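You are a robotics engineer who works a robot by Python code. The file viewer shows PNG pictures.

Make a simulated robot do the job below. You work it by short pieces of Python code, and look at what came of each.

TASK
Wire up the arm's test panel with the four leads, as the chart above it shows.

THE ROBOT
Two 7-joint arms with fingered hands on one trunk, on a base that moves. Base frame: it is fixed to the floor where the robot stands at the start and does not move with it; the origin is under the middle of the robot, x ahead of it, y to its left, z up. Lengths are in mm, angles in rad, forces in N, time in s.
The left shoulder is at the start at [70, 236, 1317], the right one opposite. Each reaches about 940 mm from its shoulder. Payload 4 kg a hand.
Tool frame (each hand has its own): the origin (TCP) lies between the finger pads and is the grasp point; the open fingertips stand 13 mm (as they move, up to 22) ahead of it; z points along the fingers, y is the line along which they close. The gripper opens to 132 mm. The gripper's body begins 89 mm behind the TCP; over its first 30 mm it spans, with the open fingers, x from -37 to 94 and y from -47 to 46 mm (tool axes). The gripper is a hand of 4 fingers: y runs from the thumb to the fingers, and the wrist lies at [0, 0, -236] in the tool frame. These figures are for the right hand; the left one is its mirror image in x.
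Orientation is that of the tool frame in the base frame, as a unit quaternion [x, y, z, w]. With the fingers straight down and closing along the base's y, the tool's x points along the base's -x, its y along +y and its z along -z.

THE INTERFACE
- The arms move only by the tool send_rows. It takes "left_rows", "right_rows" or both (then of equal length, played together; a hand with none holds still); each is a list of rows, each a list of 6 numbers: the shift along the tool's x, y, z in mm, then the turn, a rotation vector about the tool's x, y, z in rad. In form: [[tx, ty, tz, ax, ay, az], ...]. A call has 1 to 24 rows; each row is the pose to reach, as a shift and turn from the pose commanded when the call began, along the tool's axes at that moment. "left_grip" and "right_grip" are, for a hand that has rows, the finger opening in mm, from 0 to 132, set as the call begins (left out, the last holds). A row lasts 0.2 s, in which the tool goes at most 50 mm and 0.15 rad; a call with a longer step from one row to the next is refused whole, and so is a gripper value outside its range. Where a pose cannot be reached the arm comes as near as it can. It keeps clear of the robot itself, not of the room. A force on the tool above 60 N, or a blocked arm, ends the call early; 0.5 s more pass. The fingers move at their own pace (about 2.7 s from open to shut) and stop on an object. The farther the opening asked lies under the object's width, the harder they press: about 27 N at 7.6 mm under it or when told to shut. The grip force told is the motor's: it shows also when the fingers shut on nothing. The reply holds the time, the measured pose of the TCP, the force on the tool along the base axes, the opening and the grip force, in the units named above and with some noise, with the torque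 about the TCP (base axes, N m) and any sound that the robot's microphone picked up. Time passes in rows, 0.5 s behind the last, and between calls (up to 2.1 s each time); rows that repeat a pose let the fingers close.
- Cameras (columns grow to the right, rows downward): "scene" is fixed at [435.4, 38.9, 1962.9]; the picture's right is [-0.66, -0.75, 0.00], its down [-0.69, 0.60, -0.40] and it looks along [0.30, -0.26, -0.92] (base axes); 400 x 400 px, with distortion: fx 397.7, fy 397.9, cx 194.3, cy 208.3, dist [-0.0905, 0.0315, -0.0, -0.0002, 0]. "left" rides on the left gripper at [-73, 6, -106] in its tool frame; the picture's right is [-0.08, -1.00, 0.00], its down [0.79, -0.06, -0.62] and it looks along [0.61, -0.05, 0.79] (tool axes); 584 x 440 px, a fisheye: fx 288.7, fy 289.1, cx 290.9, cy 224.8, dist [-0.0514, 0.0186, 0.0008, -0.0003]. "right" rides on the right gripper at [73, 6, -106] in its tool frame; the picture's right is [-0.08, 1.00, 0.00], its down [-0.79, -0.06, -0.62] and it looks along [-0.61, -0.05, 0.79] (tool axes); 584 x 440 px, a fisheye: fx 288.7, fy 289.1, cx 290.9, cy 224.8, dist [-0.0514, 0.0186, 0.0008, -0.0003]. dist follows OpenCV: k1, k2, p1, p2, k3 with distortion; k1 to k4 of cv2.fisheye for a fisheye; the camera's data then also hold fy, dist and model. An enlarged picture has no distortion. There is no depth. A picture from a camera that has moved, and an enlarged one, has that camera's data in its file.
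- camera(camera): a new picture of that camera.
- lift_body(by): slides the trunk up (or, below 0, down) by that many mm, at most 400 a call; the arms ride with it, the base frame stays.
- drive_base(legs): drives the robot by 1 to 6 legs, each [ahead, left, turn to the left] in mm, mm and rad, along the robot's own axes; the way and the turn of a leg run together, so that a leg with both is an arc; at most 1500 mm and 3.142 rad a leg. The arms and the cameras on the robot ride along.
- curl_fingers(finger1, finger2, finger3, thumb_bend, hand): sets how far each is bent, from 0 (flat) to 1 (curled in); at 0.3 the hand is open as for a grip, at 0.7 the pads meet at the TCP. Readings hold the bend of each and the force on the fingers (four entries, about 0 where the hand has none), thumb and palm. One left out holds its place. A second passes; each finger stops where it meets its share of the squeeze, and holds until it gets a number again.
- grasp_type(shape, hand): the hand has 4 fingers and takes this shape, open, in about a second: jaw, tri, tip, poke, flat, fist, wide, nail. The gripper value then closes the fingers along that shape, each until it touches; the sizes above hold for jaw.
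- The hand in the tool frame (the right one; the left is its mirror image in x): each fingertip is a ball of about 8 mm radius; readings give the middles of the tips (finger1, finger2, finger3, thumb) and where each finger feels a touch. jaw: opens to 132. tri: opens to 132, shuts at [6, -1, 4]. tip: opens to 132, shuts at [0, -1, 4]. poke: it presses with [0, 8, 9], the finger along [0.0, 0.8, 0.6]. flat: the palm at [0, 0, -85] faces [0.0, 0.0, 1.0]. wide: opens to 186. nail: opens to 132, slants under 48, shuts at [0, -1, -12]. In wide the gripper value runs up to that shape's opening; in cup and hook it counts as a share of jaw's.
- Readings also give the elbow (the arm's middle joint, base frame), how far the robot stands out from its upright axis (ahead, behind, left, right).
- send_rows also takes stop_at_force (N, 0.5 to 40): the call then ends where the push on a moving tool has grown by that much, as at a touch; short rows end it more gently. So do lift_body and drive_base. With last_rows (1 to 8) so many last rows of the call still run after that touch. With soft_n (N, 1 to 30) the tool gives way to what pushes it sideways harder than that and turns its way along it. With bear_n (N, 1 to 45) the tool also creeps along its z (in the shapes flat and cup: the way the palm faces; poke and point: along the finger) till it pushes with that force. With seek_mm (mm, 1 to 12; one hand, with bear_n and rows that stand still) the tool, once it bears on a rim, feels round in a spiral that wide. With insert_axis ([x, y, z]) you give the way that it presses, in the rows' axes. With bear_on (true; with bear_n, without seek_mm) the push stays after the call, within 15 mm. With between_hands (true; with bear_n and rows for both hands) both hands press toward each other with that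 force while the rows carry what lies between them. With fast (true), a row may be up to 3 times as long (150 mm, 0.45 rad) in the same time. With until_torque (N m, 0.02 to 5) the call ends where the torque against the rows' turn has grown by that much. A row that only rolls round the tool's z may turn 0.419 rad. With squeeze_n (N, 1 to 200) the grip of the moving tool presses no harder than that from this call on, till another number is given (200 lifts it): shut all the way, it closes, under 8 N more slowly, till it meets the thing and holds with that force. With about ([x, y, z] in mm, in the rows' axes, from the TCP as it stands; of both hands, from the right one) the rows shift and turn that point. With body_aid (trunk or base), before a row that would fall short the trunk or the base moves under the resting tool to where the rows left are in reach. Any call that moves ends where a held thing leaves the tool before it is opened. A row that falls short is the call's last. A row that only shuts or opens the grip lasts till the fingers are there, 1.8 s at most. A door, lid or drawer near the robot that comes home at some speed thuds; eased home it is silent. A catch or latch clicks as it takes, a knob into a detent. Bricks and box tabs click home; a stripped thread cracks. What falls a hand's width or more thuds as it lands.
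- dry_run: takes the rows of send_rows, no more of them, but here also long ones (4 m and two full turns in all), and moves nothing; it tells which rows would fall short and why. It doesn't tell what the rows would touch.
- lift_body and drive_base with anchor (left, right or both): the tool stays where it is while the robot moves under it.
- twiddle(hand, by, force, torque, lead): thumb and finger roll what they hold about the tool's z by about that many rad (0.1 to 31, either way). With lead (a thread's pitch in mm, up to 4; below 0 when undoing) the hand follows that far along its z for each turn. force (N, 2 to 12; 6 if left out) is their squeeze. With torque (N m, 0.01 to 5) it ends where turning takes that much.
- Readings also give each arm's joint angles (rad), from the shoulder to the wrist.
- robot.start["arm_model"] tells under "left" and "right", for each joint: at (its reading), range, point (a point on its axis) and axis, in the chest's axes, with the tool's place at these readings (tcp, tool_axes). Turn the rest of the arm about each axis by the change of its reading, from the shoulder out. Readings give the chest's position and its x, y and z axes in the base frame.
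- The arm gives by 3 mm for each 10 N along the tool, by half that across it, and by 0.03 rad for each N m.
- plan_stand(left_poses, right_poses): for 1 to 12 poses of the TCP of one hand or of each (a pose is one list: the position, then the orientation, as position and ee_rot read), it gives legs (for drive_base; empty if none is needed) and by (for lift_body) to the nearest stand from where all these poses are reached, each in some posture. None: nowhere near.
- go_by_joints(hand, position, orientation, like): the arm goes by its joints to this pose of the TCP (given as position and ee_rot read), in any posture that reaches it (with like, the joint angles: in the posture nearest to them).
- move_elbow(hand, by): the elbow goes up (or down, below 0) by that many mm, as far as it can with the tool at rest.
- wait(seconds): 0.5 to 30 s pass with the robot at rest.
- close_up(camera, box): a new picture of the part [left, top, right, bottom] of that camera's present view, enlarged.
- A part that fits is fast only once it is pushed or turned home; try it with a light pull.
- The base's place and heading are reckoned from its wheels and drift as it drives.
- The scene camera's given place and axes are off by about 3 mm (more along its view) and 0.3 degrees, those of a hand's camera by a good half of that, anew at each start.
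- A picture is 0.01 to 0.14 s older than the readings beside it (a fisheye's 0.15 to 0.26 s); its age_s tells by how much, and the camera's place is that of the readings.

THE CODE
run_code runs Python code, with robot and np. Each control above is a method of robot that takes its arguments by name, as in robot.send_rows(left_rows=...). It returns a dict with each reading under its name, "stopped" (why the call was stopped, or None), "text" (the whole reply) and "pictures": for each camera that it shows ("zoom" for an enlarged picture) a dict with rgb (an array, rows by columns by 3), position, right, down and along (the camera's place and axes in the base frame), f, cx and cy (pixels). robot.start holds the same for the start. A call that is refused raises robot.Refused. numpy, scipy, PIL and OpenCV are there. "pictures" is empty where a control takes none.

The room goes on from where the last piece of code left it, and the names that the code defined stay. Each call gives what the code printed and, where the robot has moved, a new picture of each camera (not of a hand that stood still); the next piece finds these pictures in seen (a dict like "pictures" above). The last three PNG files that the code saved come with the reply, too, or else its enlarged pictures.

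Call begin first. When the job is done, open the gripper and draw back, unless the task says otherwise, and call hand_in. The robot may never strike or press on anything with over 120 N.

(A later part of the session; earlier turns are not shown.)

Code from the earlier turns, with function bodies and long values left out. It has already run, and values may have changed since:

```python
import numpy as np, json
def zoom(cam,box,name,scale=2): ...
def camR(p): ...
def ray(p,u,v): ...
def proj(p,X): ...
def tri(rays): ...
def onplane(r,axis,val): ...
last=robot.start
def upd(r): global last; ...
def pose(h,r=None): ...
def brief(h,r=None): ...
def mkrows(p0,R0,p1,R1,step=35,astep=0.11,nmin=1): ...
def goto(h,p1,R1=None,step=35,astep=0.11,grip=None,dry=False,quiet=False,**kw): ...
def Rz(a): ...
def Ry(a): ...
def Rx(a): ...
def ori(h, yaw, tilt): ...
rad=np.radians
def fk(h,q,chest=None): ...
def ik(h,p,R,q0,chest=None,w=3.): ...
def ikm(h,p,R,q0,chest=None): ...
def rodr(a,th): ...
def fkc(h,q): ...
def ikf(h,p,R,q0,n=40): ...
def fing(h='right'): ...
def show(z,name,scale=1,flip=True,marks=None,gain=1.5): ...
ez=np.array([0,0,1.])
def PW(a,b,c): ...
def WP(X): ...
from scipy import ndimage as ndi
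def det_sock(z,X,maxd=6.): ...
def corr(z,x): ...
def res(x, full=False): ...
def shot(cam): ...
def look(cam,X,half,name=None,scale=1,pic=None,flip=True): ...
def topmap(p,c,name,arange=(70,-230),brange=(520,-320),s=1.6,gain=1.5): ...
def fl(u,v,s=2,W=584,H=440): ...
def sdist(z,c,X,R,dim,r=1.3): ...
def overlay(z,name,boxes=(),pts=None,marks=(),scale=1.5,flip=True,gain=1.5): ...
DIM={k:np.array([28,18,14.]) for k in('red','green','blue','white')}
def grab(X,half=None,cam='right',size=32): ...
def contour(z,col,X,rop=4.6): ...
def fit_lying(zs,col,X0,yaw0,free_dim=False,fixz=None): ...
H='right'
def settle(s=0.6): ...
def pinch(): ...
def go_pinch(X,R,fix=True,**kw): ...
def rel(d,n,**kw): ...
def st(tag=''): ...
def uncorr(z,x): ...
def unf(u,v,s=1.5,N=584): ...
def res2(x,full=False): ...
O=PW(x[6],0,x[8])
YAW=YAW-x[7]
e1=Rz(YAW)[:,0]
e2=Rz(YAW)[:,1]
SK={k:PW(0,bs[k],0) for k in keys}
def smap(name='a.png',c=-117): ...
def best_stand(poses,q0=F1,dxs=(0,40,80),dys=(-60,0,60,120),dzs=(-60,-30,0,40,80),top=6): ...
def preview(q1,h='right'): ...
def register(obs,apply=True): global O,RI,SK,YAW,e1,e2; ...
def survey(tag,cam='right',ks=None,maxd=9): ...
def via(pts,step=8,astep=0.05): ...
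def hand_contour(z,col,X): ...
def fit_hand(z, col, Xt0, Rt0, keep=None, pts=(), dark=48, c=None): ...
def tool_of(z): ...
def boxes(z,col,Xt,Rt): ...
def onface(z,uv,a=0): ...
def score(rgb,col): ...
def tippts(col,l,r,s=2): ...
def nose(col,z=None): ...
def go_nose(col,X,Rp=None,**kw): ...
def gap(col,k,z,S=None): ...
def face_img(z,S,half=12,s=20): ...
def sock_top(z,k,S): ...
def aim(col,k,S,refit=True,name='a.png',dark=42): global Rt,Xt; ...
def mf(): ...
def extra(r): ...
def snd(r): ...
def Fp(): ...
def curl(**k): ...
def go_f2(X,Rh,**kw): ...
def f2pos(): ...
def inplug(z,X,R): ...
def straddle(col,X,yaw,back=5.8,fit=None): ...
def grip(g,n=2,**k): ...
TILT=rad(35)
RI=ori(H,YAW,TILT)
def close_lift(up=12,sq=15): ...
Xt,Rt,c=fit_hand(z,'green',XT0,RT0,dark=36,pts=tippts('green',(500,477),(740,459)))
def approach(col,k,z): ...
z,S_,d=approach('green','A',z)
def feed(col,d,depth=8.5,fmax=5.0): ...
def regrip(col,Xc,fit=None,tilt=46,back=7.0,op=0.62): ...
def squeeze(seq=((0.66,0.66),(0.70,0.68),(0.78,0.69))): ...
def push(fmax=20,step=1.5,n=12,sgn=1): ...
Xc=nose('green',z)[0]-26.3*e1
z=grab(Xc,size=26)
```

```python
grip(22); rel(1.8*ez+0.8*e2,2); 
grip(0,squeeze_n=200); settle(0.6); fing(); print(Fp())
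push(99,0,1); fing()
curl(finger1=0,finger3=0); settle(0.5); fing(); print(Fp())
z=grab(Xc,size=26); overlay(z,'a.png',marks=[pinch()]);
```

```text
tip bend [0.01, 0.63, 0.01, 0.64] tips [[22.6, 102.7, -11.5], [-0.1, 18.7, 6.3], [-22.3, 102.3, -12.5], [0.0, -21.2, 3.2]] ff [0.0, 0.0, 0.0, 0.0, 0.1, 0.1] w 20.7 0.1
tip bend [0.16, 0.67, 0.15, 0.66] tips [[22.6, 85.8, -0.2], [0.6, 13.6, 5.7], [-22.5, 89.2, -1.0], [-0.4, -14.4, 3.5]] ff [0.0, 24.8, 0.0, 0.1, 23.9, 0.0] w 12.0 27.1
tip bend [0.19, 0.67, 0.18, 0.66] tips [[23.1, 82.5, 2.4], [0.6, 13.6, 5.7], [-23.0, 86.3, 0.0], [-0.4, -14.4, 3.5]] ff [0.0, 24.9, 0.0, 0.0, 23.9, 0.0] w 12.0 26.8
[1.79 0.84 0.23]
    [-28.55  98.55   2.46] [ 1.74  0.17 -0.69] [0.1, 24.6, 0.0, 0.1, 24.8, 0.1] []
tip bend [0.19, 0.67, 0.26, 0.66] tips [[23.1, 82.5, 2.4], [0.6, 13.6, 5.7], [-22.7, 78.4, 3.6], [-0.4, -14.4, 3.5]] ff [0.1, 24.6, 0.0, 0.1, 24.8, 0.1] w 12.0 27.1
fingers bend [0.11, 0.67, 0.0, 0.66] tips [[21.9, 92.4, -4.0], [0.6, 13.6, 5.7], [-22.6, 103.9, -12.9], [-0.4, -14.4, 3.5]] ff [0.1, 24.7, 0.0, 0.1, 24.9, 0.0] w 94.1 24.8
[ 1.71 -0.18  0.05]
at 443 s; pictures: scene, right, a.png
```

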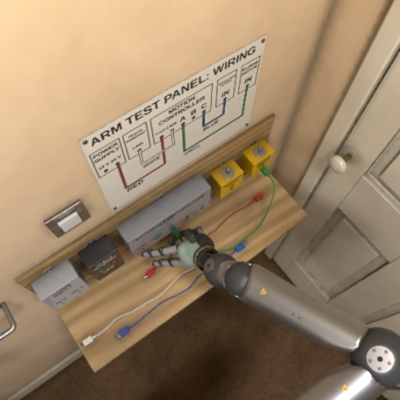

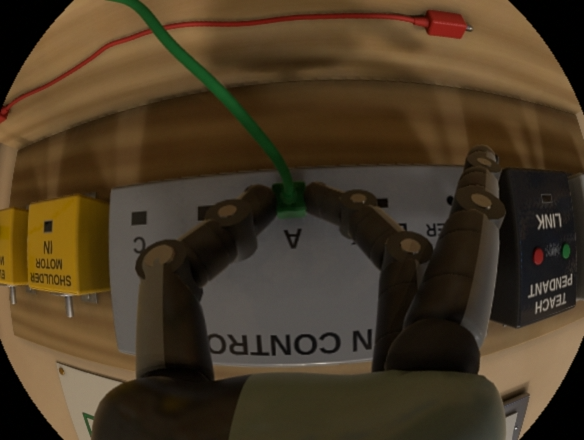

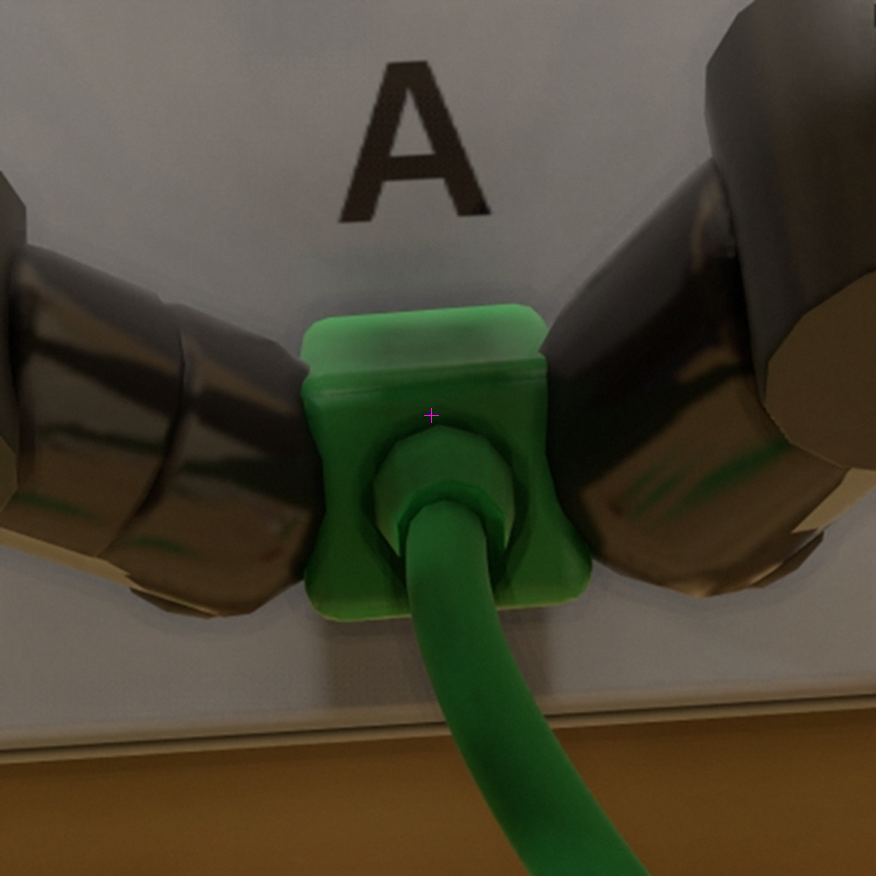

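```python
res_=push(22,1.6,14); print(res_)
if res_=='snap':
    push(17,1.2,2)
    push(3.0,1.8,12,sgn=-1)
z2=look('left',SK['A']-12*e1,14,'b.png',1.5)
z1=look('scene',SK['A']-12*e1,22,'c.png',2)
```

```text
[-28.94  98.32   1.86] [-2.37  0.13 -0.13] [0.0, 25.6, 0.1, 0.0, 25.5, 0.0] []
    [-28.66  98.64   1.96] [-4.95  0.14 -0.15] [0.0, 26.2, 0.0, 0.0, 26.6, 0.0] []
    [-27.82  98.02   0.84] [-8.47 -0.48 -0.15] [0.0, 26.9, 0.1, 0.0, 27.5, 0.0] []
    [-27.06  98.48   0.74] [-10.51  -0.17   0.47] [0.1, 27.3, 0.0, 0.0, 28.0, 0.1] []
    [-24.71  97.97   0.94] [-12.44  -0.53  -0.12] [0.0, 27.7, 0.0, 0.0, 28.4, 0.0] []
    [-23.86  98.76  -0.36] [-10.37  -0.12  -0.03] [0.0, 27.8, 0.0, 0.2, 28.5, 0.0] ['heard: snap']
snap
    [-23.16  98.7    1.34] [-10.83  -0.1   -0.22] [0.0, 27.8, 0.1, 0.1, 28.4, 0.0] []
    [-21.71  98.23   0.54] [-12.68  -0.57   0.06] [0.0, 28.0, 0.0, 0.1, 29.0, 0.1] []
    [-21.9   98.02   0.64] [-9.88  0.27  0.02] [0.0, 28.0, 0.0, 0.1, 28.0, 0.0] []
    [-22.1   98.09   0.45] [-5.59 -0.83  0.83] [0.0, 27.4, 0.0, 0.1, 28.5, 0.0] []
    [-21.8   98.23   1.85] [-2.3  -0.7  -0.82] [0.1, 27.1, 0.1, 0.1, 27.7, 0.1] []
    [-22.09  98.09   2.26] [ 1.1  -0.55  0.  ] [0.0, 26.9, 0.1, 0.1, 27.0, 0.0] []
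    [-23.39  98.1    1.46] [ 5.06  1.05 -0.5 ] [0.0, 26.6, 0.0, 0.0, 25.6, 0.0] []
at 455 s; pictures: scene, right, b.png, c.png
```

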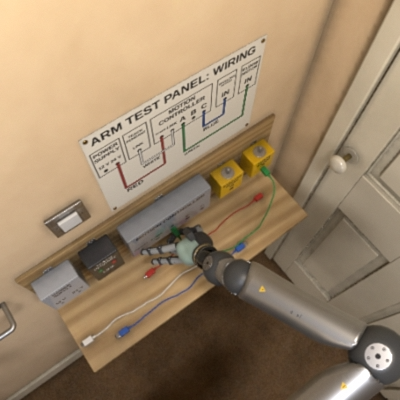

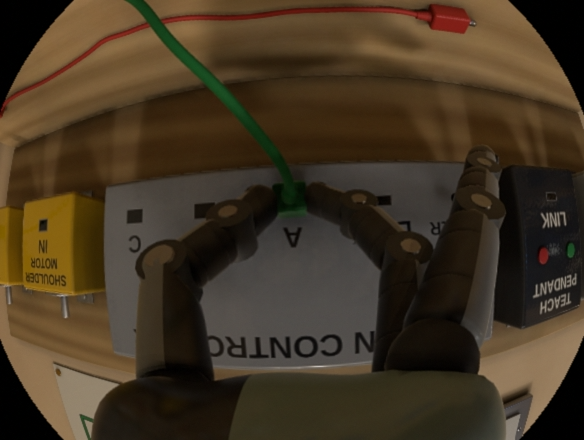

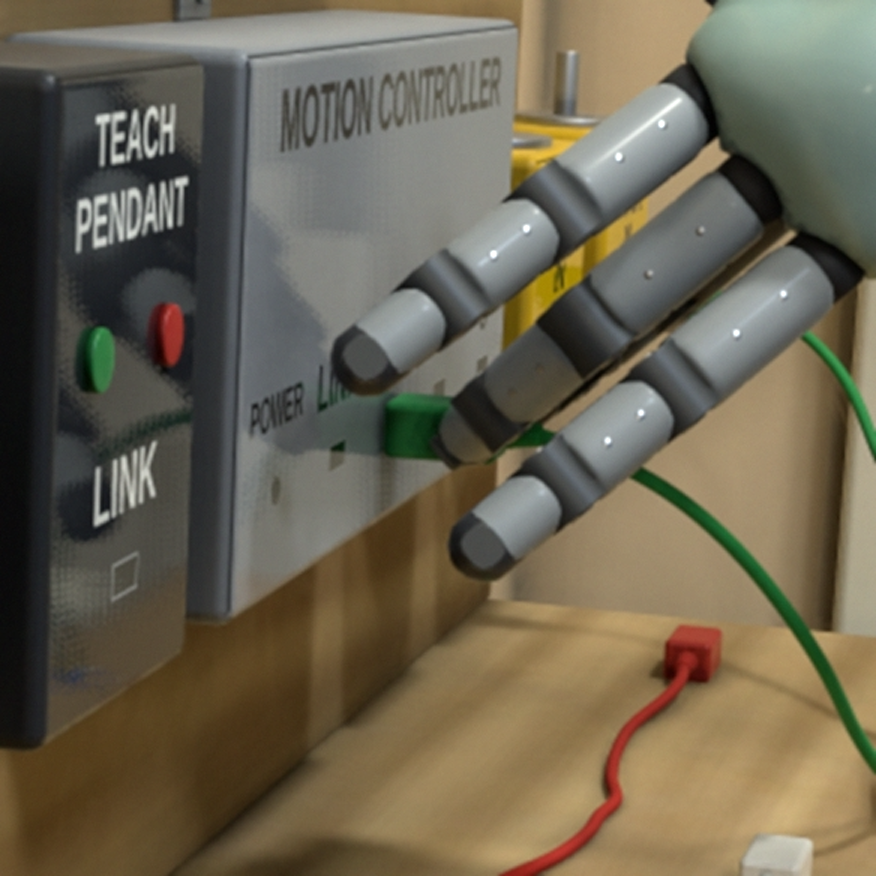

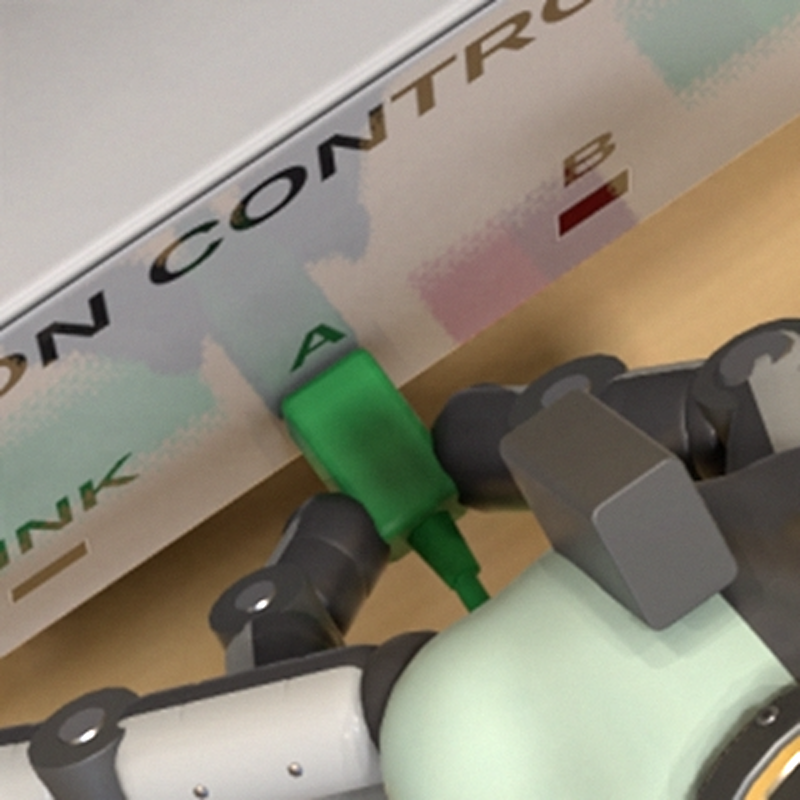

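```python
push(16,2.2,10)
def release(up=True):
    for i in range(4):
        F=Fp()
        if abs(F[0])<3: break
        push(99,min(4,abs(F[0])/2.2),1,sgn=np.sign(F[0]))
    grip(30); st()
    rel(-20*e1+28*ez,8,stop_at_force=4); st()
release()
go_pinch(PW(-120,40,90),ori(H,YAW,rad(12)),step=15); st(); brief(H)
settle(); p=shot('right'); topmap(p,-119,'a.png',gain=1.8);
```

```text
[-23.3   98.09   1.36] [3.4  0.54 0.1 ] [0.0, 26.7, 0.0, 0.1, 26.0, 0.1] []
    [-23.11  98.31   1.16] [-0.59 -0.42  0.61] [0.0, 26.8, 0.0, 0.0, 27.0, 0.0] []
    [-22.06  97.61  -0.15] [-4.78  0.31  0.01] [0.0, 27.4, 0.0, 0.0, 26.8, 0.0] []
    [-21.86  97.61  -0.06] [-9.21 -0.21  0.06] [0.1, 27.3, 0.0, 0.1, 27.7, 0.0] []
    [-21.81  98.02   1.03] [-13.92  -0.26  -0.18] [0.1, 28.1, 0.1, 0.0, 28.4, 0.0] []
    [-21.29  97.67   0.92] [-19.08   0.53   0.29] [0.0, 29.7, 0.0, 0.1, 29.4, 0.1] []
    [-21.58  97.74   0.93] [-14.12  -1.11   0.66] [0.0, 28.8, 0.1, 0.0, 29.7, 0.0] []
    [-22.09  97.91   1.04] [-5.25 -1.05  0.2 ] [0.0, 27.9, 0.0, 0.1, 28.7, 0.1] []
    [-22.95  97.64   0.35] [-0.53  0.66 -1.56] [0.0, 28.0, 0.1, 0.1, 26.8, 0.0] []
tip bend [0.05, 0.61, 0.01, 0.61] tips [[22.4, 98.0, -7.5], [-0.7, 23.3, 4.5], [-23.0, 103.7, -12.6], [-0.3, -23.6, 2.8]] ff [0.0, 0.1, 0.0, 0.0, 0.0, 0.0] w 30.6 0.1
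 pinch [-21.11  97.27   2.56] F [-0.06 -0.51 -0.1 ] w 30.6 0.1 stop None []
 pinch [-42.5   97.41  29.66] F [0.55 0.65 0.8 ] w 30.6 0.1 stop None []
 pinch [-119.94   37.95   90.08] F [-0.17 -0.32  0.5 ] w 30.6 0.1 stop None []
right t 469.7 p [640.1, -223.9, 1039.9] F [-0.2, -0.3, 0.5] T [-0.06, 0.01, 0.01] w 30.6 0.1 stop None elb [276.0, -155.3, 1354.6] q [0.077, 2.349, -0.164, 1.773, -1.061, 0.672, 0.45]
at 470 s; pictures: scene, right, a.png
```

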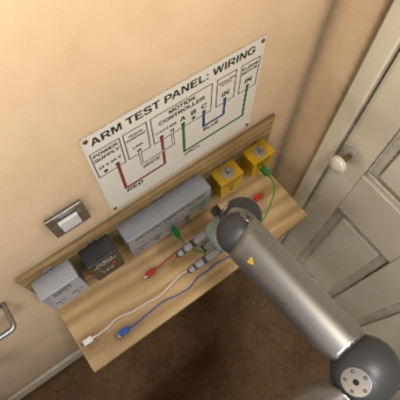

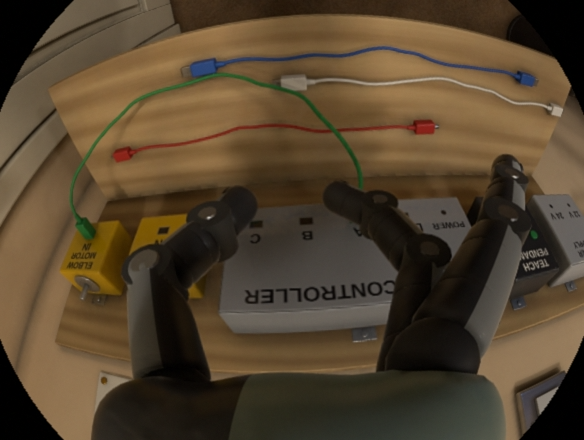

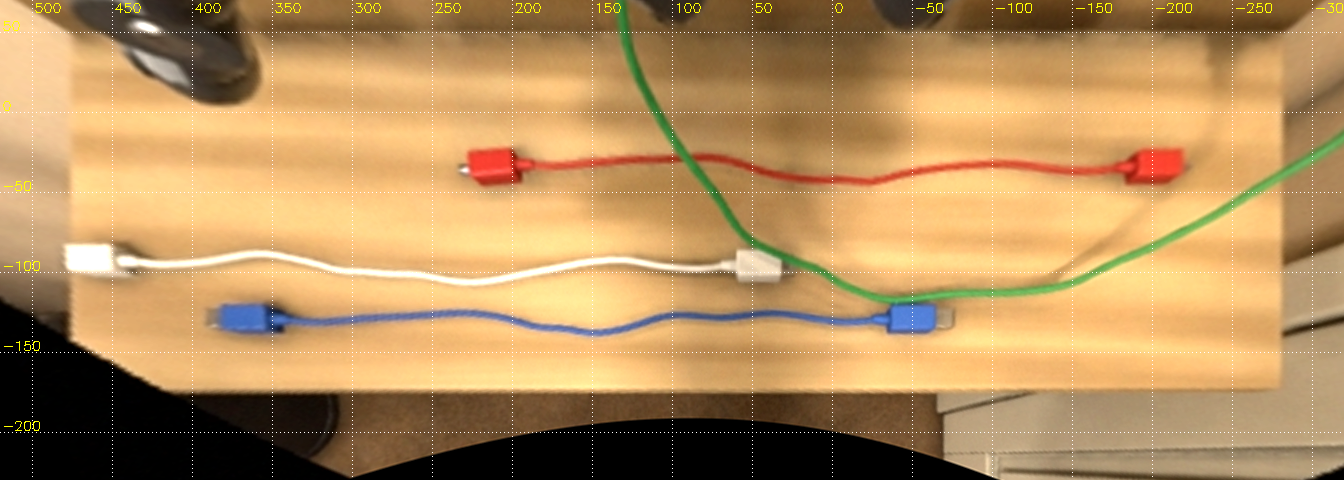

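```python
DIM['red']=np.array([27.4,15.1,13.8])
Xr=PW(-35,208,-118)
go_pinch(PW(-130,200,40),ori(H,YAW+rad(30),rad(30)),fix=False,step=15)
go_pinch(PW(-115,235,-50),ori(H,YAW+rad(80),TILT),fix=False,step=12,astep=0.08); st(); brief(H)
curl(finger1=0,finger2=0.55,finger3=0,thumb_bend=0.42); settle(0.6); fing()
z=grab(Xr); Xr,R,dim,cs=fit_lying([z],'red',Xr,YAW+rad(90))
overlay(z,'a.png',[(Xr,R,dim)]);
```

```text
pinch [-113.27  234.51  -51.61] F [-0.65  0.55 -0.3 ] w 30.6 0.1 stop None []
right t 476.5 p [662.5, -31.6, 897.5] F [-0.6, 0.6, -0.3] T [0.02, 0.0, 0.0] w 30.6 0.1 stop None elb [318.7, -223.8, 1251.2] q [-0.168, 1.997, -0.058, 1.96, -0.665, 0.703, -0.586]
fingers bend [0.0, 0.55, 0.0, 0.44] tips [[23.1, 103.6, -13.3], [-0.3, 32.5, 4.9], [-23.1, 103.4, -13.2], [0.2, -56.4, 3.4]] ff [0.1, 0.0, 0.0, 0.1, 0.0, 0.1] w 146.7 0.1
red abc [ -34.91  210.95 -117.26] yaw 95.3 dim [27.4 15.1 13.8] inl 0.83 off [0. 0.]
at 479 s; pictures: scene, right, a.png
```

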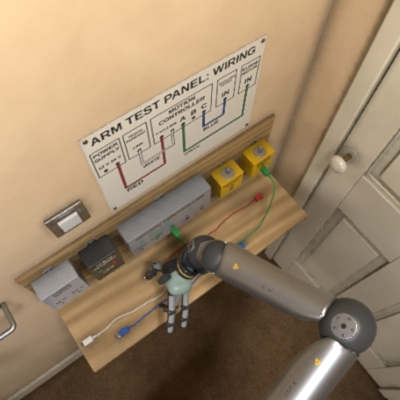

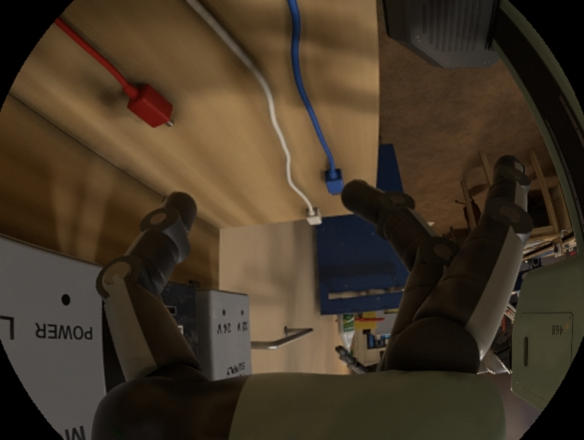

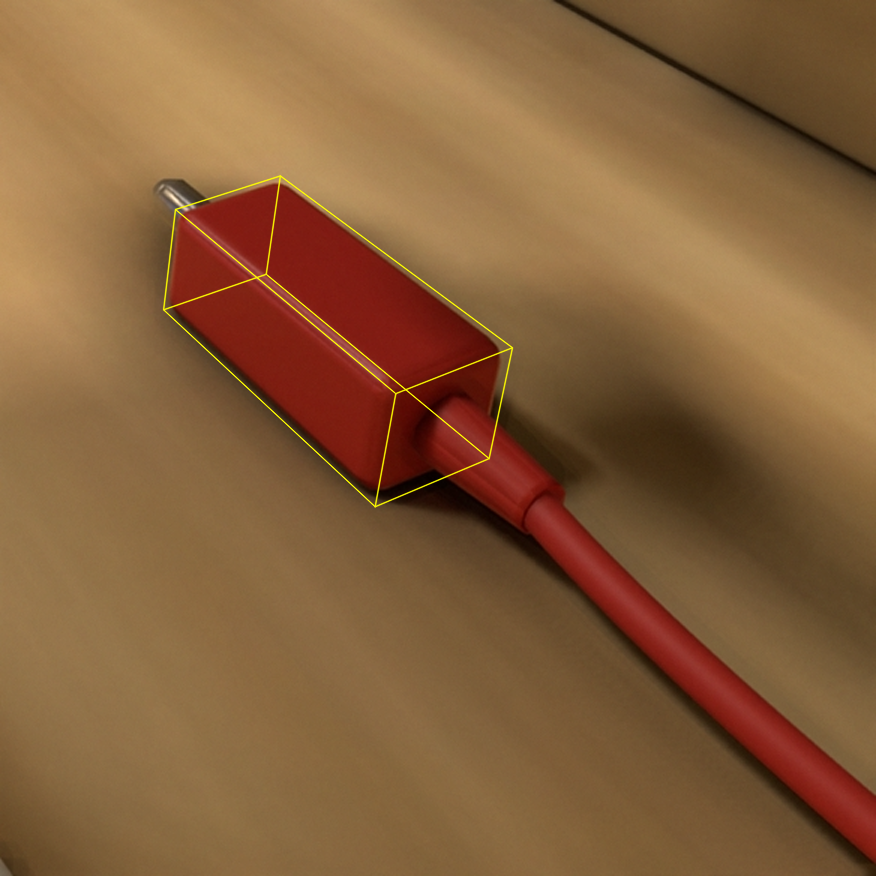

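```python
R30=ori(H,YAW,rad(30))
go_pinch(PW(-110,225,-55),R30,fix=False,step=12,astep=0.08,grip=2); settle(1); fing()
go_pinch(PW(-60,203,-92),R30,step=8,stop_at_force=3); st()
go_pinch(PW(-12,201,-95),R30,step=5,stop_at_force=3); st()
z=grab(Xr); overlay(z,'a.png',marks=[pinch()]);
z2=look('left',pinch(),45,'b.png',1.5)
```

```text
tip bend [0.26, 0.72, 0.27, 0.71] tips [[23.6, 78.4, 4.8], [0.2, 3.2, 5.7], [-23.6, 78.4, 4.0], [-0.3, -8.5, 3.5]] ff [0.0, 0.1, 0.0, 0.1, 0.0, 0.0] w 0.0 26.8
 pinch [-60.84 204.06 -90.91] F [0.97 0.38 0.6 ] w 0.0 27.3 stop None []
 pinch [-11.39 200.71 -94.31] F [0.06 0.51 0.4 ] w 0.0 26.6 stop None []
at 492 s; pictures: scene, right, a.png, b.png
```

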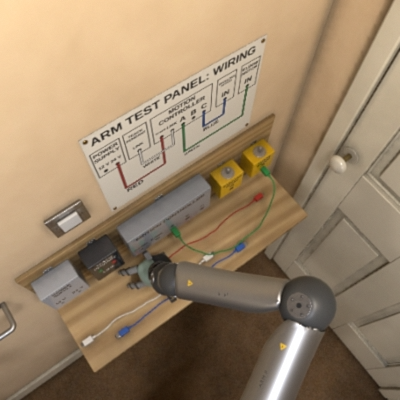

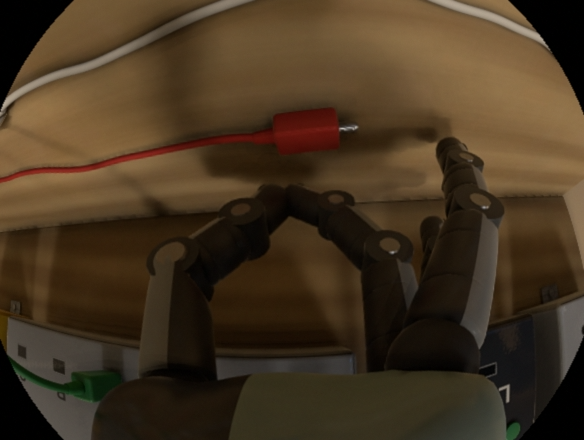

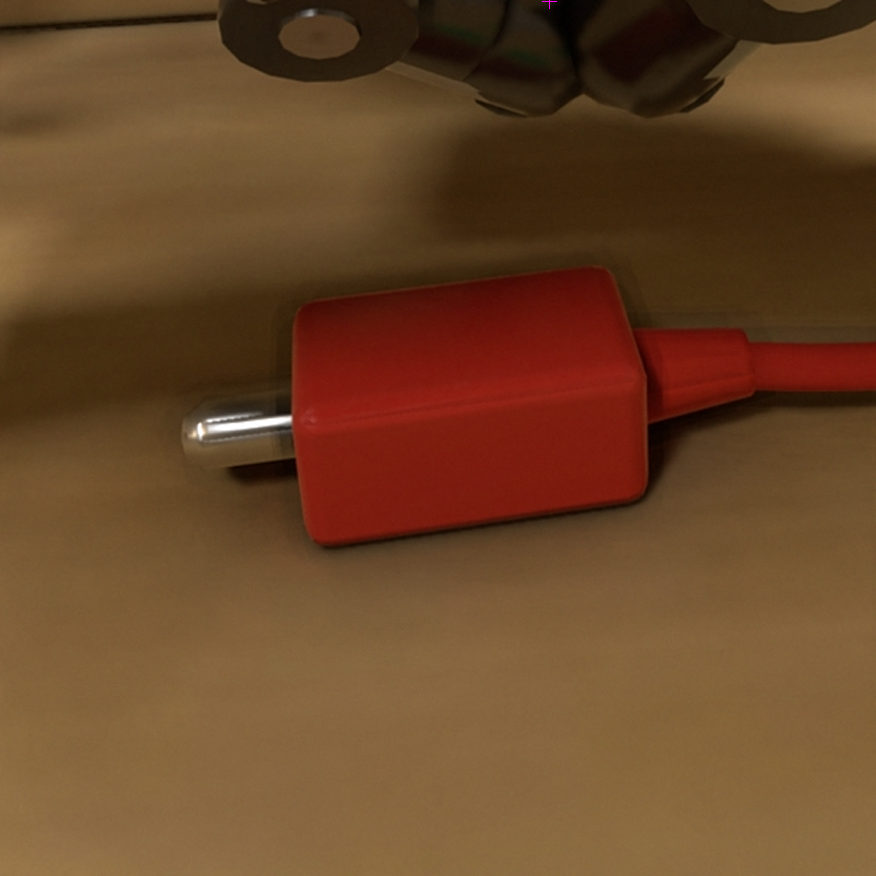

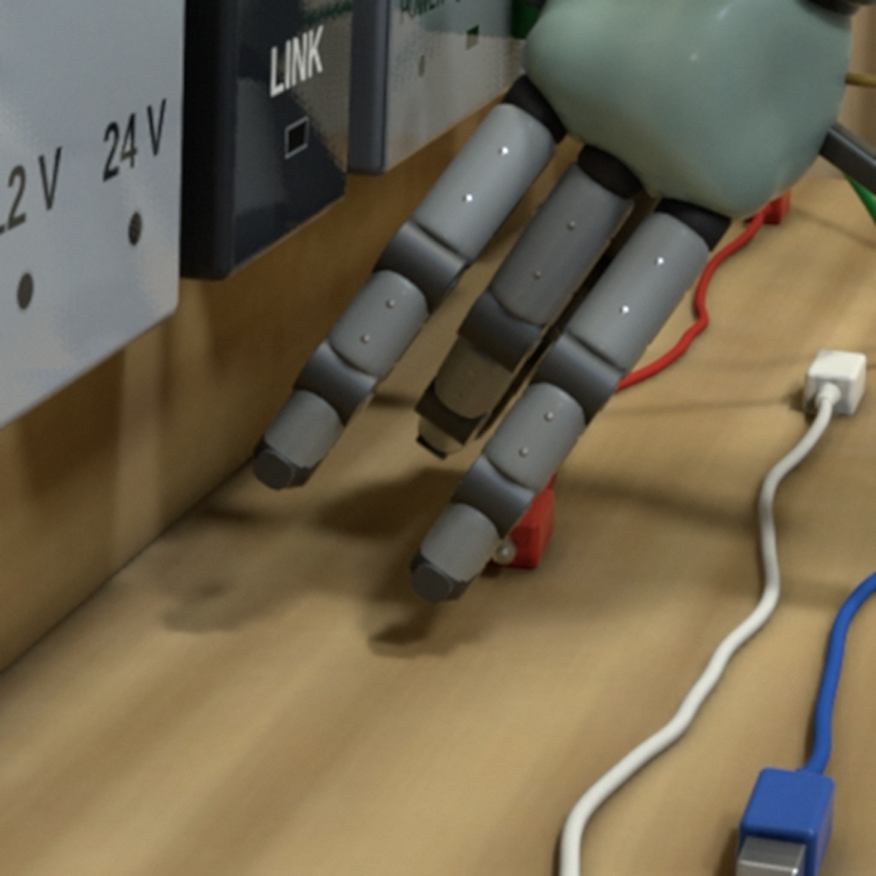

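```python
zred=z
Xr,R,dim,cs=fit_lying([z],'red',Xr,YAW+rad(95)); 
overlay(z,'b.png',[(Xr,R,dim),(Xr+R[:,0]*(13.7+4.5),R,[9,5.3,5.3])])
curl(finger1=0,finger3=0); settle(0.8); fing()
go_pinch(PW(-12,WP(Xr)[1]-9,-111.5),R30,step=3,stop_at_force=3); st()
rel(-22*e1+1*e2,14,stop_at_force=3); st()
z=grab(Xr-8*e1); X_,R_,dim,cs=fit_lying([z],'red',Xr-8*e1,YAW+rad(75)); overlay(z,'a.png',[(X_,R_,dim)],marks=[pinch()]);
```

```text
red abc [ -37.38  210.   -117.91] yaw 95.1 dim [27.4 15.1 13.8] inl 0.85 off [-0. -0.]
fingers bend [0.0, 0.72, 0.0, 0.71] tips [[22.7, 102.8, -13.4], [0.2, 3.2, 5.7], [-22.3, 103.2, -13.4], [-0.3, -8.5, 3.5]] ff [0.0, 0.1, 0.0, 0.0, 0.1, 0.0] w 99.1 0.1
 pinch [ -11.36  200.35 -113.11] F [-1.03 -0.89  0.2 ] w 99.1 0.0 stop None []
 pinch [ -34.14  201.68 -112.31] F [-0.41  0.07  0.5 ] w 99.1 0.1 stop None []
red abc [ -54.81  210.63 -117.59] yaw 93.6 dim [27.4 15.1 13.8] inl 0.65 off [ 0. -0.]
at 501 s; pictures: scene, right, b.png, a.png
```

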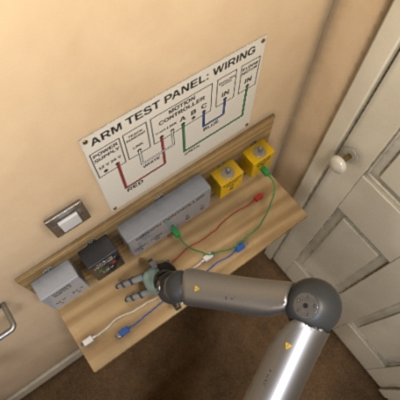

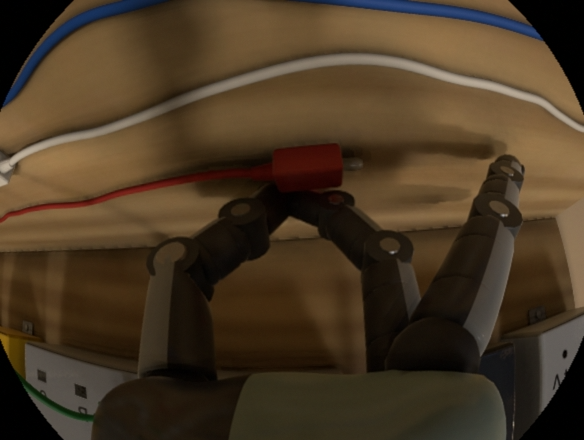

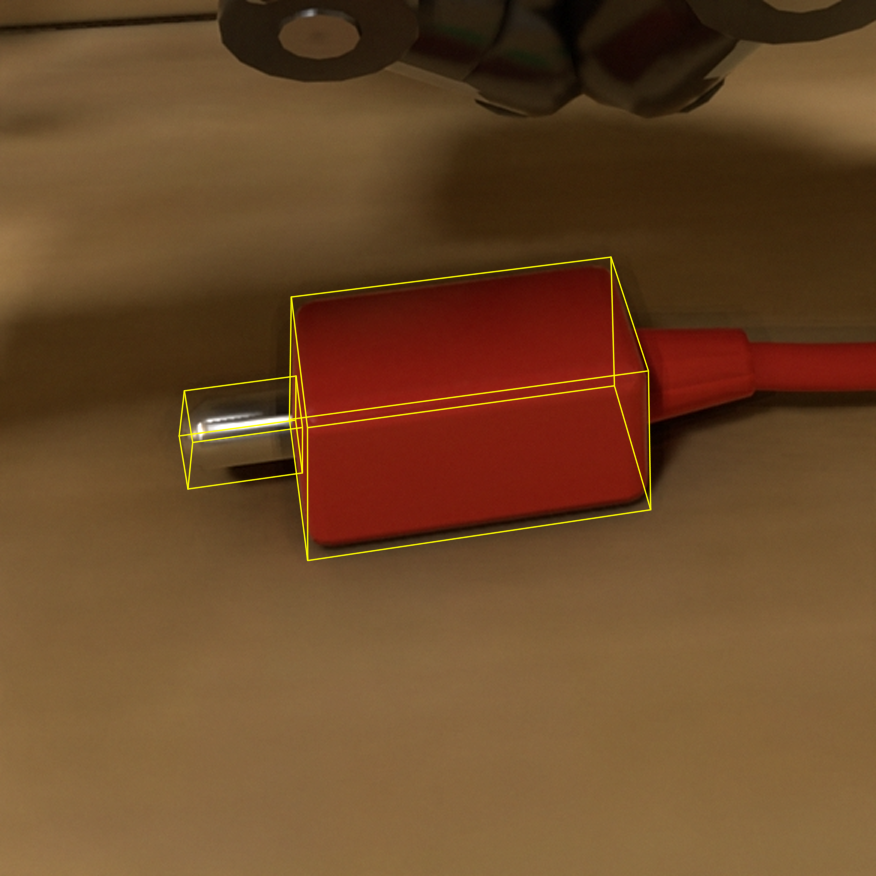

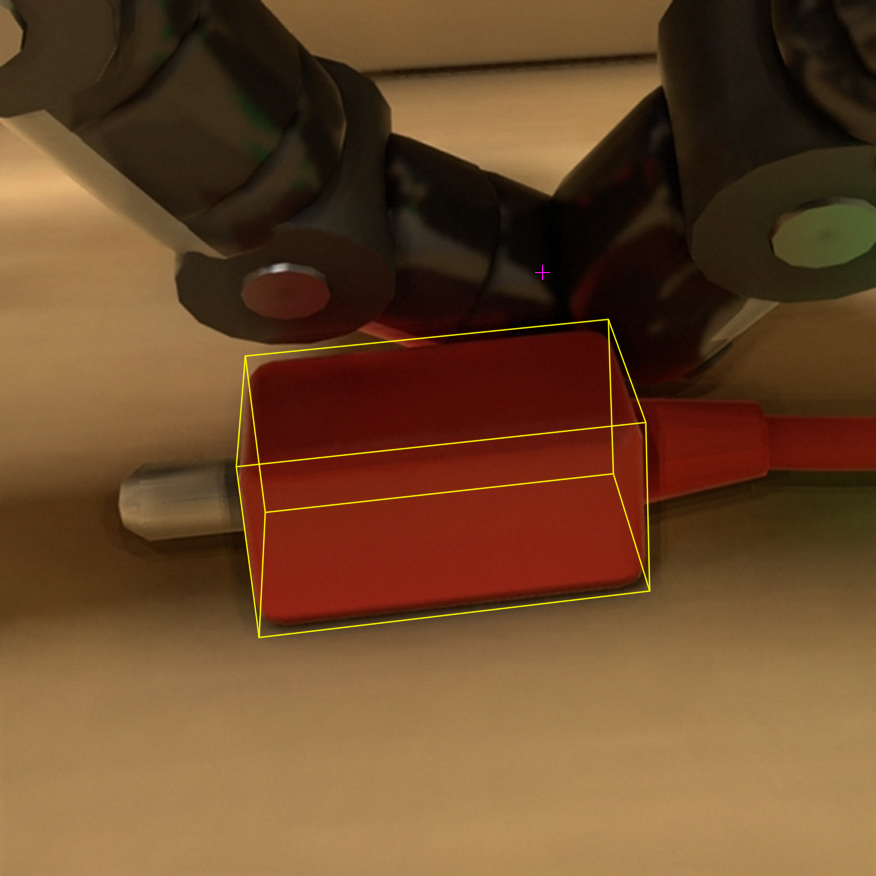

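```python
rel(2*e1-6*e2,4,stop_at_force=3); st()
go_pinch(PW(-52,197,-112),ori(H,YAW-rad(22),rad(30)),step=2,astep=0.035,stop_at_force=3,fix=False); st()
z=grab(X_-8*e1); X_,R_,dim,cs=fit_lying([z],'red',X_-8*e1,YAW+rad(70)); overlay(z,'a.png',[(X_,R_,dim)],marks=[pinch()]);
```

```text
pinch [ -33.46  195.81 -113.71] F [ 0.07  0.31 -0.7 ] w 99.1 0.1 stop None []
 pinch [ -50.36  197.86 -111.31] F [-0.08 -0.21  0.9 ] w 97.2 0.1 stop None []
red abc [ -77.83  210.24 -118.39] yaw 101.6 dim [27.4 15.1 13.8] inl 0.87 off [-0.1  -0.06]
at 505 s; pictures: scene, right, a.png
```

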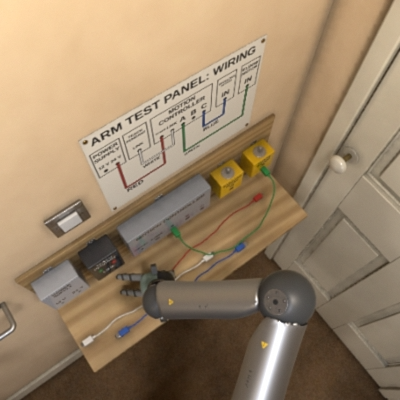

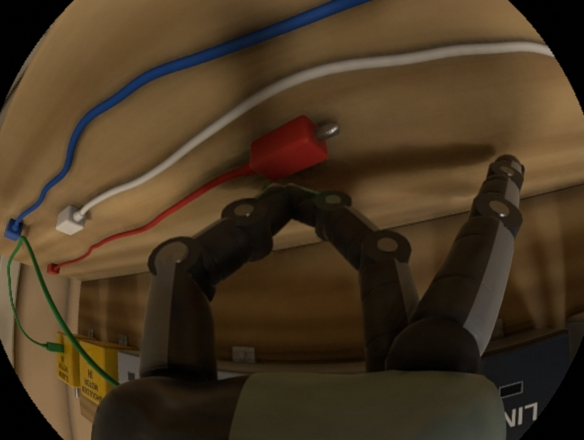

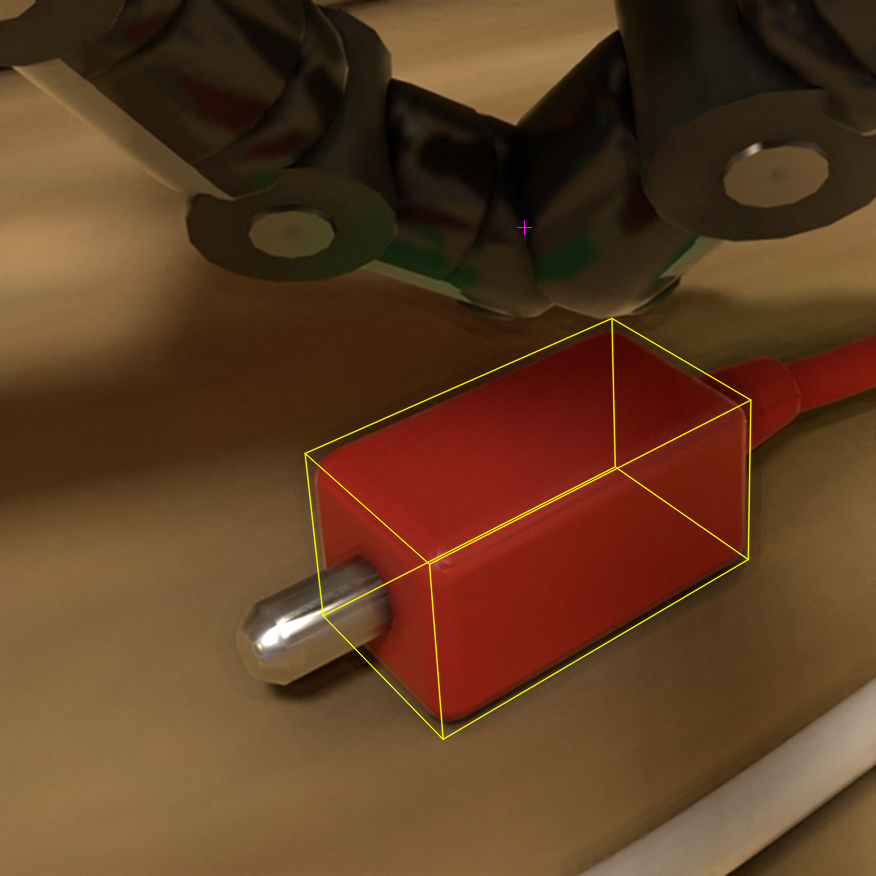

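```python
Xr=X_
rel(4*e1+[0,0,22],6,stop_at_force=3)
go_pinch(PW(-100,215,-50),ori(H,YAW+rad(0),TILT),step=8,stop_at_force=3,grip=24); st()
Rrev=ori(H,YAW-rad(79),TILT)
best_stand([(PW(-78,212,-114),Rrev),(PW(-70,310,-105),Rrev)],q0=[-0.6,2.3,0.3,1.8,-1.1,0,2.0],dxs=(-40,0),dys=(0,100,200,300),dzs=(-60,0,60))
settle(); pa=shot('right'); pl=shot('left'); ps=robot.close_up(camera='scene',box=[150,190,260,300])['pictures']['zoom']
def cable_pts(p,col):
    m=score(p['rgb'],col)>0.02; return ndi.distance_transform_edt(~m)
zl=look('left',PW(-70,60,-60),50)
Ds=[(ps,cable_pts(ps,'green')),(zl,cable_pts(zl,'green'))]
for c_ in range(-10,-125,-15):
    A,B=np.meshgrid(np.arange(-140,-30,1.),np.arange(-20,115,1.)); X=O+A.ravel()[:,None]*e1+B.ravel()[:,None]*e2+c_*ez; e=0
    for p,Dm in Ds:
        uv=proj(p,X); e=e+ndi.map_coordinates(Dm,[uv[:,1],uv[:,0]],order=1,mode='constant',cval=99)**2
    i=np.argmin(e); print(c_,A.ravel()[i],B.ravel()[i],round(e[i],1))
show(zl,'a.png',1.5)
```

```text
pinch [-99.53 214.87 -50.3 ] F [-0.24 -0.72  0.4 ] w 24.7 0.1 stop None []
0.21 (0, 300, 0) [-0.78  2.23  0.17  1.54 -1.06 -0.11  1.9 ] [-0.83  2.35  0.31  1.7  -1.19 -0.09  2.14]
0.18 (0, 300, -60) [-0.63  2.26  0.13  1.56 -1.13 -0.04  1.85] [-0.68  2.38  0.28  1.71 -1.24 -0.    2.1 ]
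0.16 (-40, 300, 0) [-0.92  2.31  0.25  1.38 -1.04 -0.03  1.88] [-0.94  2.41  0.4   1.53 -1.19 -0.04  2.08]
0.16 (0, 300, 60) [-0.96  2.24  0.19  1.5  -0.96 -0.15  1.95] [-0.99  2.36  0.34  1.65 -1.11 -0.16  2.18]
0.14 (-40, 300, -60) [-0.78  2.32  0.23  1.39 -1.13  0.02  1.82] [-0.81  2.43  0.37  1.54 -1.26  0.03  2.03]
0.08 (0, 200, 0) [-0.81  2.34  0.28  1.76 -1.18 -0.12  2.18] [-0.91  2.49  0.48  1.83 -1.31 -0.05  2.41]
-1 (0, 0, 0) [-1.04  2.57  0.73  1.93 -1.47 -0.02  2.68] [-1.13  2.57  0.91  1.83 -1.47  0.09  2.8 ]
-10 -76.0 97.0 0.0
-25 -81.0 84.0 139.9
-40 -98.0 71.0 0.1
-55 -130.0 3.0 0.0
-70 -114.0 47.0 0.5
-85 -116.0 15.0 0.0
-100 -136.0 74.0 0.0
-115 -136.0 -20.0 0.0
at 512 s; pictures: scene, right, a.png
```

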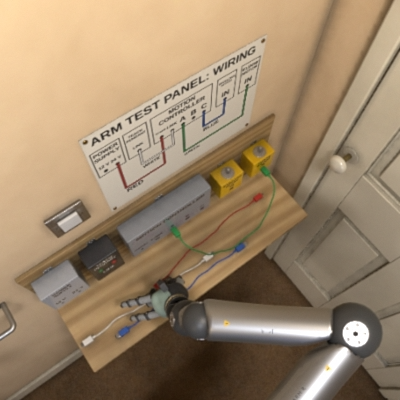

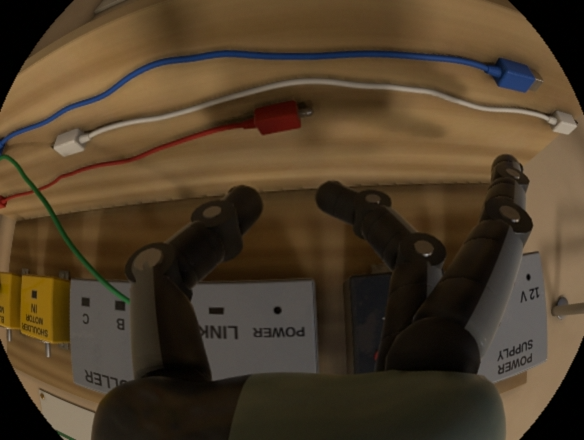

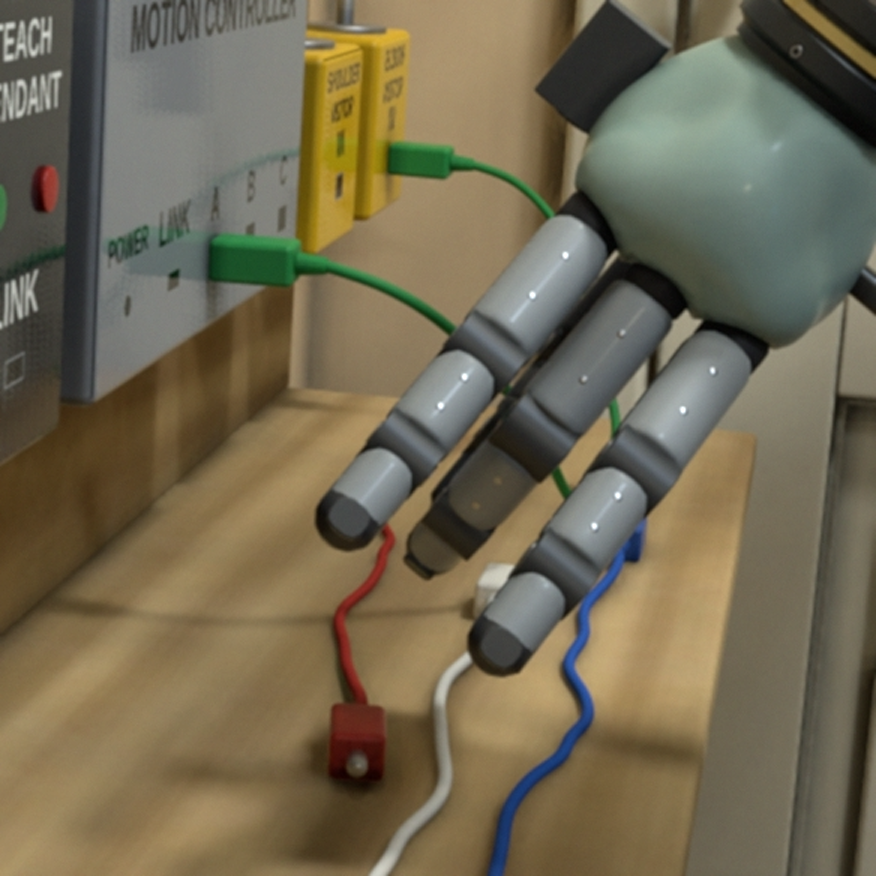

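```python
for t in (3,10):
    Ru=ori(H,YAW+rad(98),rad(t)); print(t)
    best_stand([(PW(-78,210,-114),Ru),(PW(-66,420,-105),ori(H,YAW+rad(90),rad(t))),(PW(-20,393,0),RI),(PW(-95,455,-114),ori(H,YAW+rad(90),TILT))],q0=[-0.5,2.2,0.1,1.6,-0.6,1.0,-0.7],dxs=(-40,0),dys=(0,60,120,200),dzs=(-60,0,60),top=4)
```

```text
3
0.21 (0, 200, 0) [-0.69  2.32 -0.06  1.42 -0.71  0.72 -1.2 ] [-0.78  2.35  0.46  1.75 -0.95  0.47 -0.68] [-0.47  1.95  0.55  2.08 -1.03 -0.13  0.84] [-0.72  2.07  0.3   1.75 -0.58  0.75 -0.75]
0.2 (0, 200, -60) [-0.58  2.36 -0.08  1.41 -0.82  0.8  -1.26] [-0.67  2.37  0.48  1.74 -1.06  0.56 -0.72] [-0.35  2.01  0.57  2.04 -1.11  0.01  0.85] [-0.58  2.05  0.34  1.77 -0.74  0.81 -0.75]
0.2 (0, 200, 60) [-0.84  2.29 -0.03  1.4  -0.6   0.65 -1.15] [-0.91  2.36  0.43  1.73 -0.84  0.39 -0.66] [-0.6   1.92  0.52  2.09 -0.91 -0.25  0.8 ] [-0.88  2.12  0.25  1.71 -0.36  0.7  -0.71]
0.15 (-40, 200, 0) [-0.84  2.38  0.01  1.26 -0.68  0.81 -1.18] [-0.89  2.42  0.53  1.58 -0.98  0.52 -0.74] [-0.64  2.02  0.68  1.94 -0.99 -0.1   0.81] [-0.86  2.15  0.4   1.61 -0.53  0.81 -0.72]
-1 (0, 0, 0) [-0.7   2.33  0.34  1.85 -0.89  0.44 -0.8 ] [-1.05  2.57  0.95  1.83 -1.1   0.35 -0.27] [-0.82  2.44  0.98  2.19 -1.14 -0.19  1.48] [-0.96  2.3   0.63  2.   -0.4   0.41 -0.29]
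10
0.25 (0, 200, 0) [-0.73  2.31 -0.1   1.33 -0.61  0.89 -1.2 ] [-0.74  2.32  0.37  1.73 -0.83  0.56 -0.71] [-0.42  1.98  0.48  2.08 -0.99 -0.12  0.85] [-0.7   2.09  0.25  1.76 -0.53  0.76 -0.72]
0.24 (0, 200, 60) [-0.88  2.28 -0.05  1.3  -0.51  0.82 -1.15] [-0.88  2.33  0.35  1.71 -0.71  0.48 -0.68] [-0.56  1.95  0.45  2.09 -0.88 -0.24  0.81] [-0.87  2.14  0.21  1.72 -0.32  0.71 -0.69]
0.2 (0, 120, -60) [-0.53  2.34  0.02  1.55 -0.82  0.81 -1.13] [-0.72  2.37  0.59  1.82 -0.97  0.58 -0.54] [-0.48  2.18  0.71  2.13 -1.09 -0.02  1.12] [-0.68  2.09  0.5   1.91 -0.66  0.68 -0.54]
0.2 (0, 120, 0) [-0.65  2.3   0.02  1.56 -0.71  0.72 -1.08] [-0.83  2.37  0.56  1.83 -0.86  0.48 -0.52] [-0.59  2.15  0.67  2.17 -1.01 -0.16  1.12] [-0.81  2.12  0.43  1.89 -0.51  0.6  -0.56]
0.06 (0, 0, 0) [-0.67  2.31  0.26  1.81 -0.78  0.55 -0.83] [-1.    2.51  0.86  1.87 -0.93  0.39 -0.28] [-0.82  2.44  0.97  2.19 -1.14 -0.19  1.48] [-0.96  2.3   0.63  2.   -0.4   0.41 -0.28]
at 512 s; pictures: none, as the robot has not moved
```

```python
go_pinch(PW(-105,230,10),RI,fix=False,step=15)
r=upd(robot.drive_base(legs=[[0,120,0]],anchor='right')); brief(H); print(r['robot x, y, heading'],r['stands out'])
OBS=[]; survey('e0',ks=['LINK','POWER','pend','24V','12V','B'])
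go_pinch(PW(-70,300,15),RI,step=15); survey('e1',ks=['LINK','POWER','pend','24V','12V'])
go_pinch(PW(-70,393,15),RI,step=15); survey('e2',ks=['POWER','pend','24V','12V'])
go_pinch(PW(-75,196,15),RI,step=15); survey('e3',ks=['LINK','POWER','pend','24V'])
register(OBS); brief(H)
```

```text
right t 516.1 p [670.6, -34.3, 960.2] F [0.5, -0.3, 0.2] T [-0.03, -0.02, 0.04] w 24.7 0.1 stop None elb [223.4, -107.3, 1237.0] q [0.578, 1.99, -0.483, 2.241, -0.939, 0.003, 0.642]
[200.1, 448.3, -0.009] [541.0, 288.0, 618.0, 638.0]
e0 [('LINK', 8.4, 68), ('POWER', 0.3, 31), ('24V', 1.0, 34), ('B', 0.1, 108)]
e1 [('LINK', 1.6, 65), ('POWER', 1.4, 30), ('pend', 1.3, 62), ('24V', 1.7, 32), ('12V', 3.4, 33)]
e2 [('POWER', 0.7, 30), ('pend', 1.6, 62), ('24V', 2.0, 32)]
e3 [('POWER', 1.9, 30), ('pend', 3.4, 64)]
reg [ 2.45 -1.18  0.22 -0.54] res [[-8.64 -0.55 -1.31  0.46 -0.8  -1.03 -0.36 -0.53  0.99  0.67  1.15  0.82  0.43  1.21]
 [-1.05  0.89  1.09  0.69 -0.12 -0.11 -0.18 -0.14 -0.2   0.13  0.16  0.18 -0.34 -0.38]]
right t 528.6 p [696.8, -69.6, 964.0] F [-0.7, 0.8, 0.4] T [0.03, -0.03, -0.02] w 24.7 0.0 stop None elb [239.5, -117.4, 1216.8] q [0.539, 1.909, -0.428, 2.089, -0.993, 0.021, 0.536]
at 529 s; pictures: scene, right, left, 879_zoom.png, 880_zoom.png, 881_zoom.png
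```

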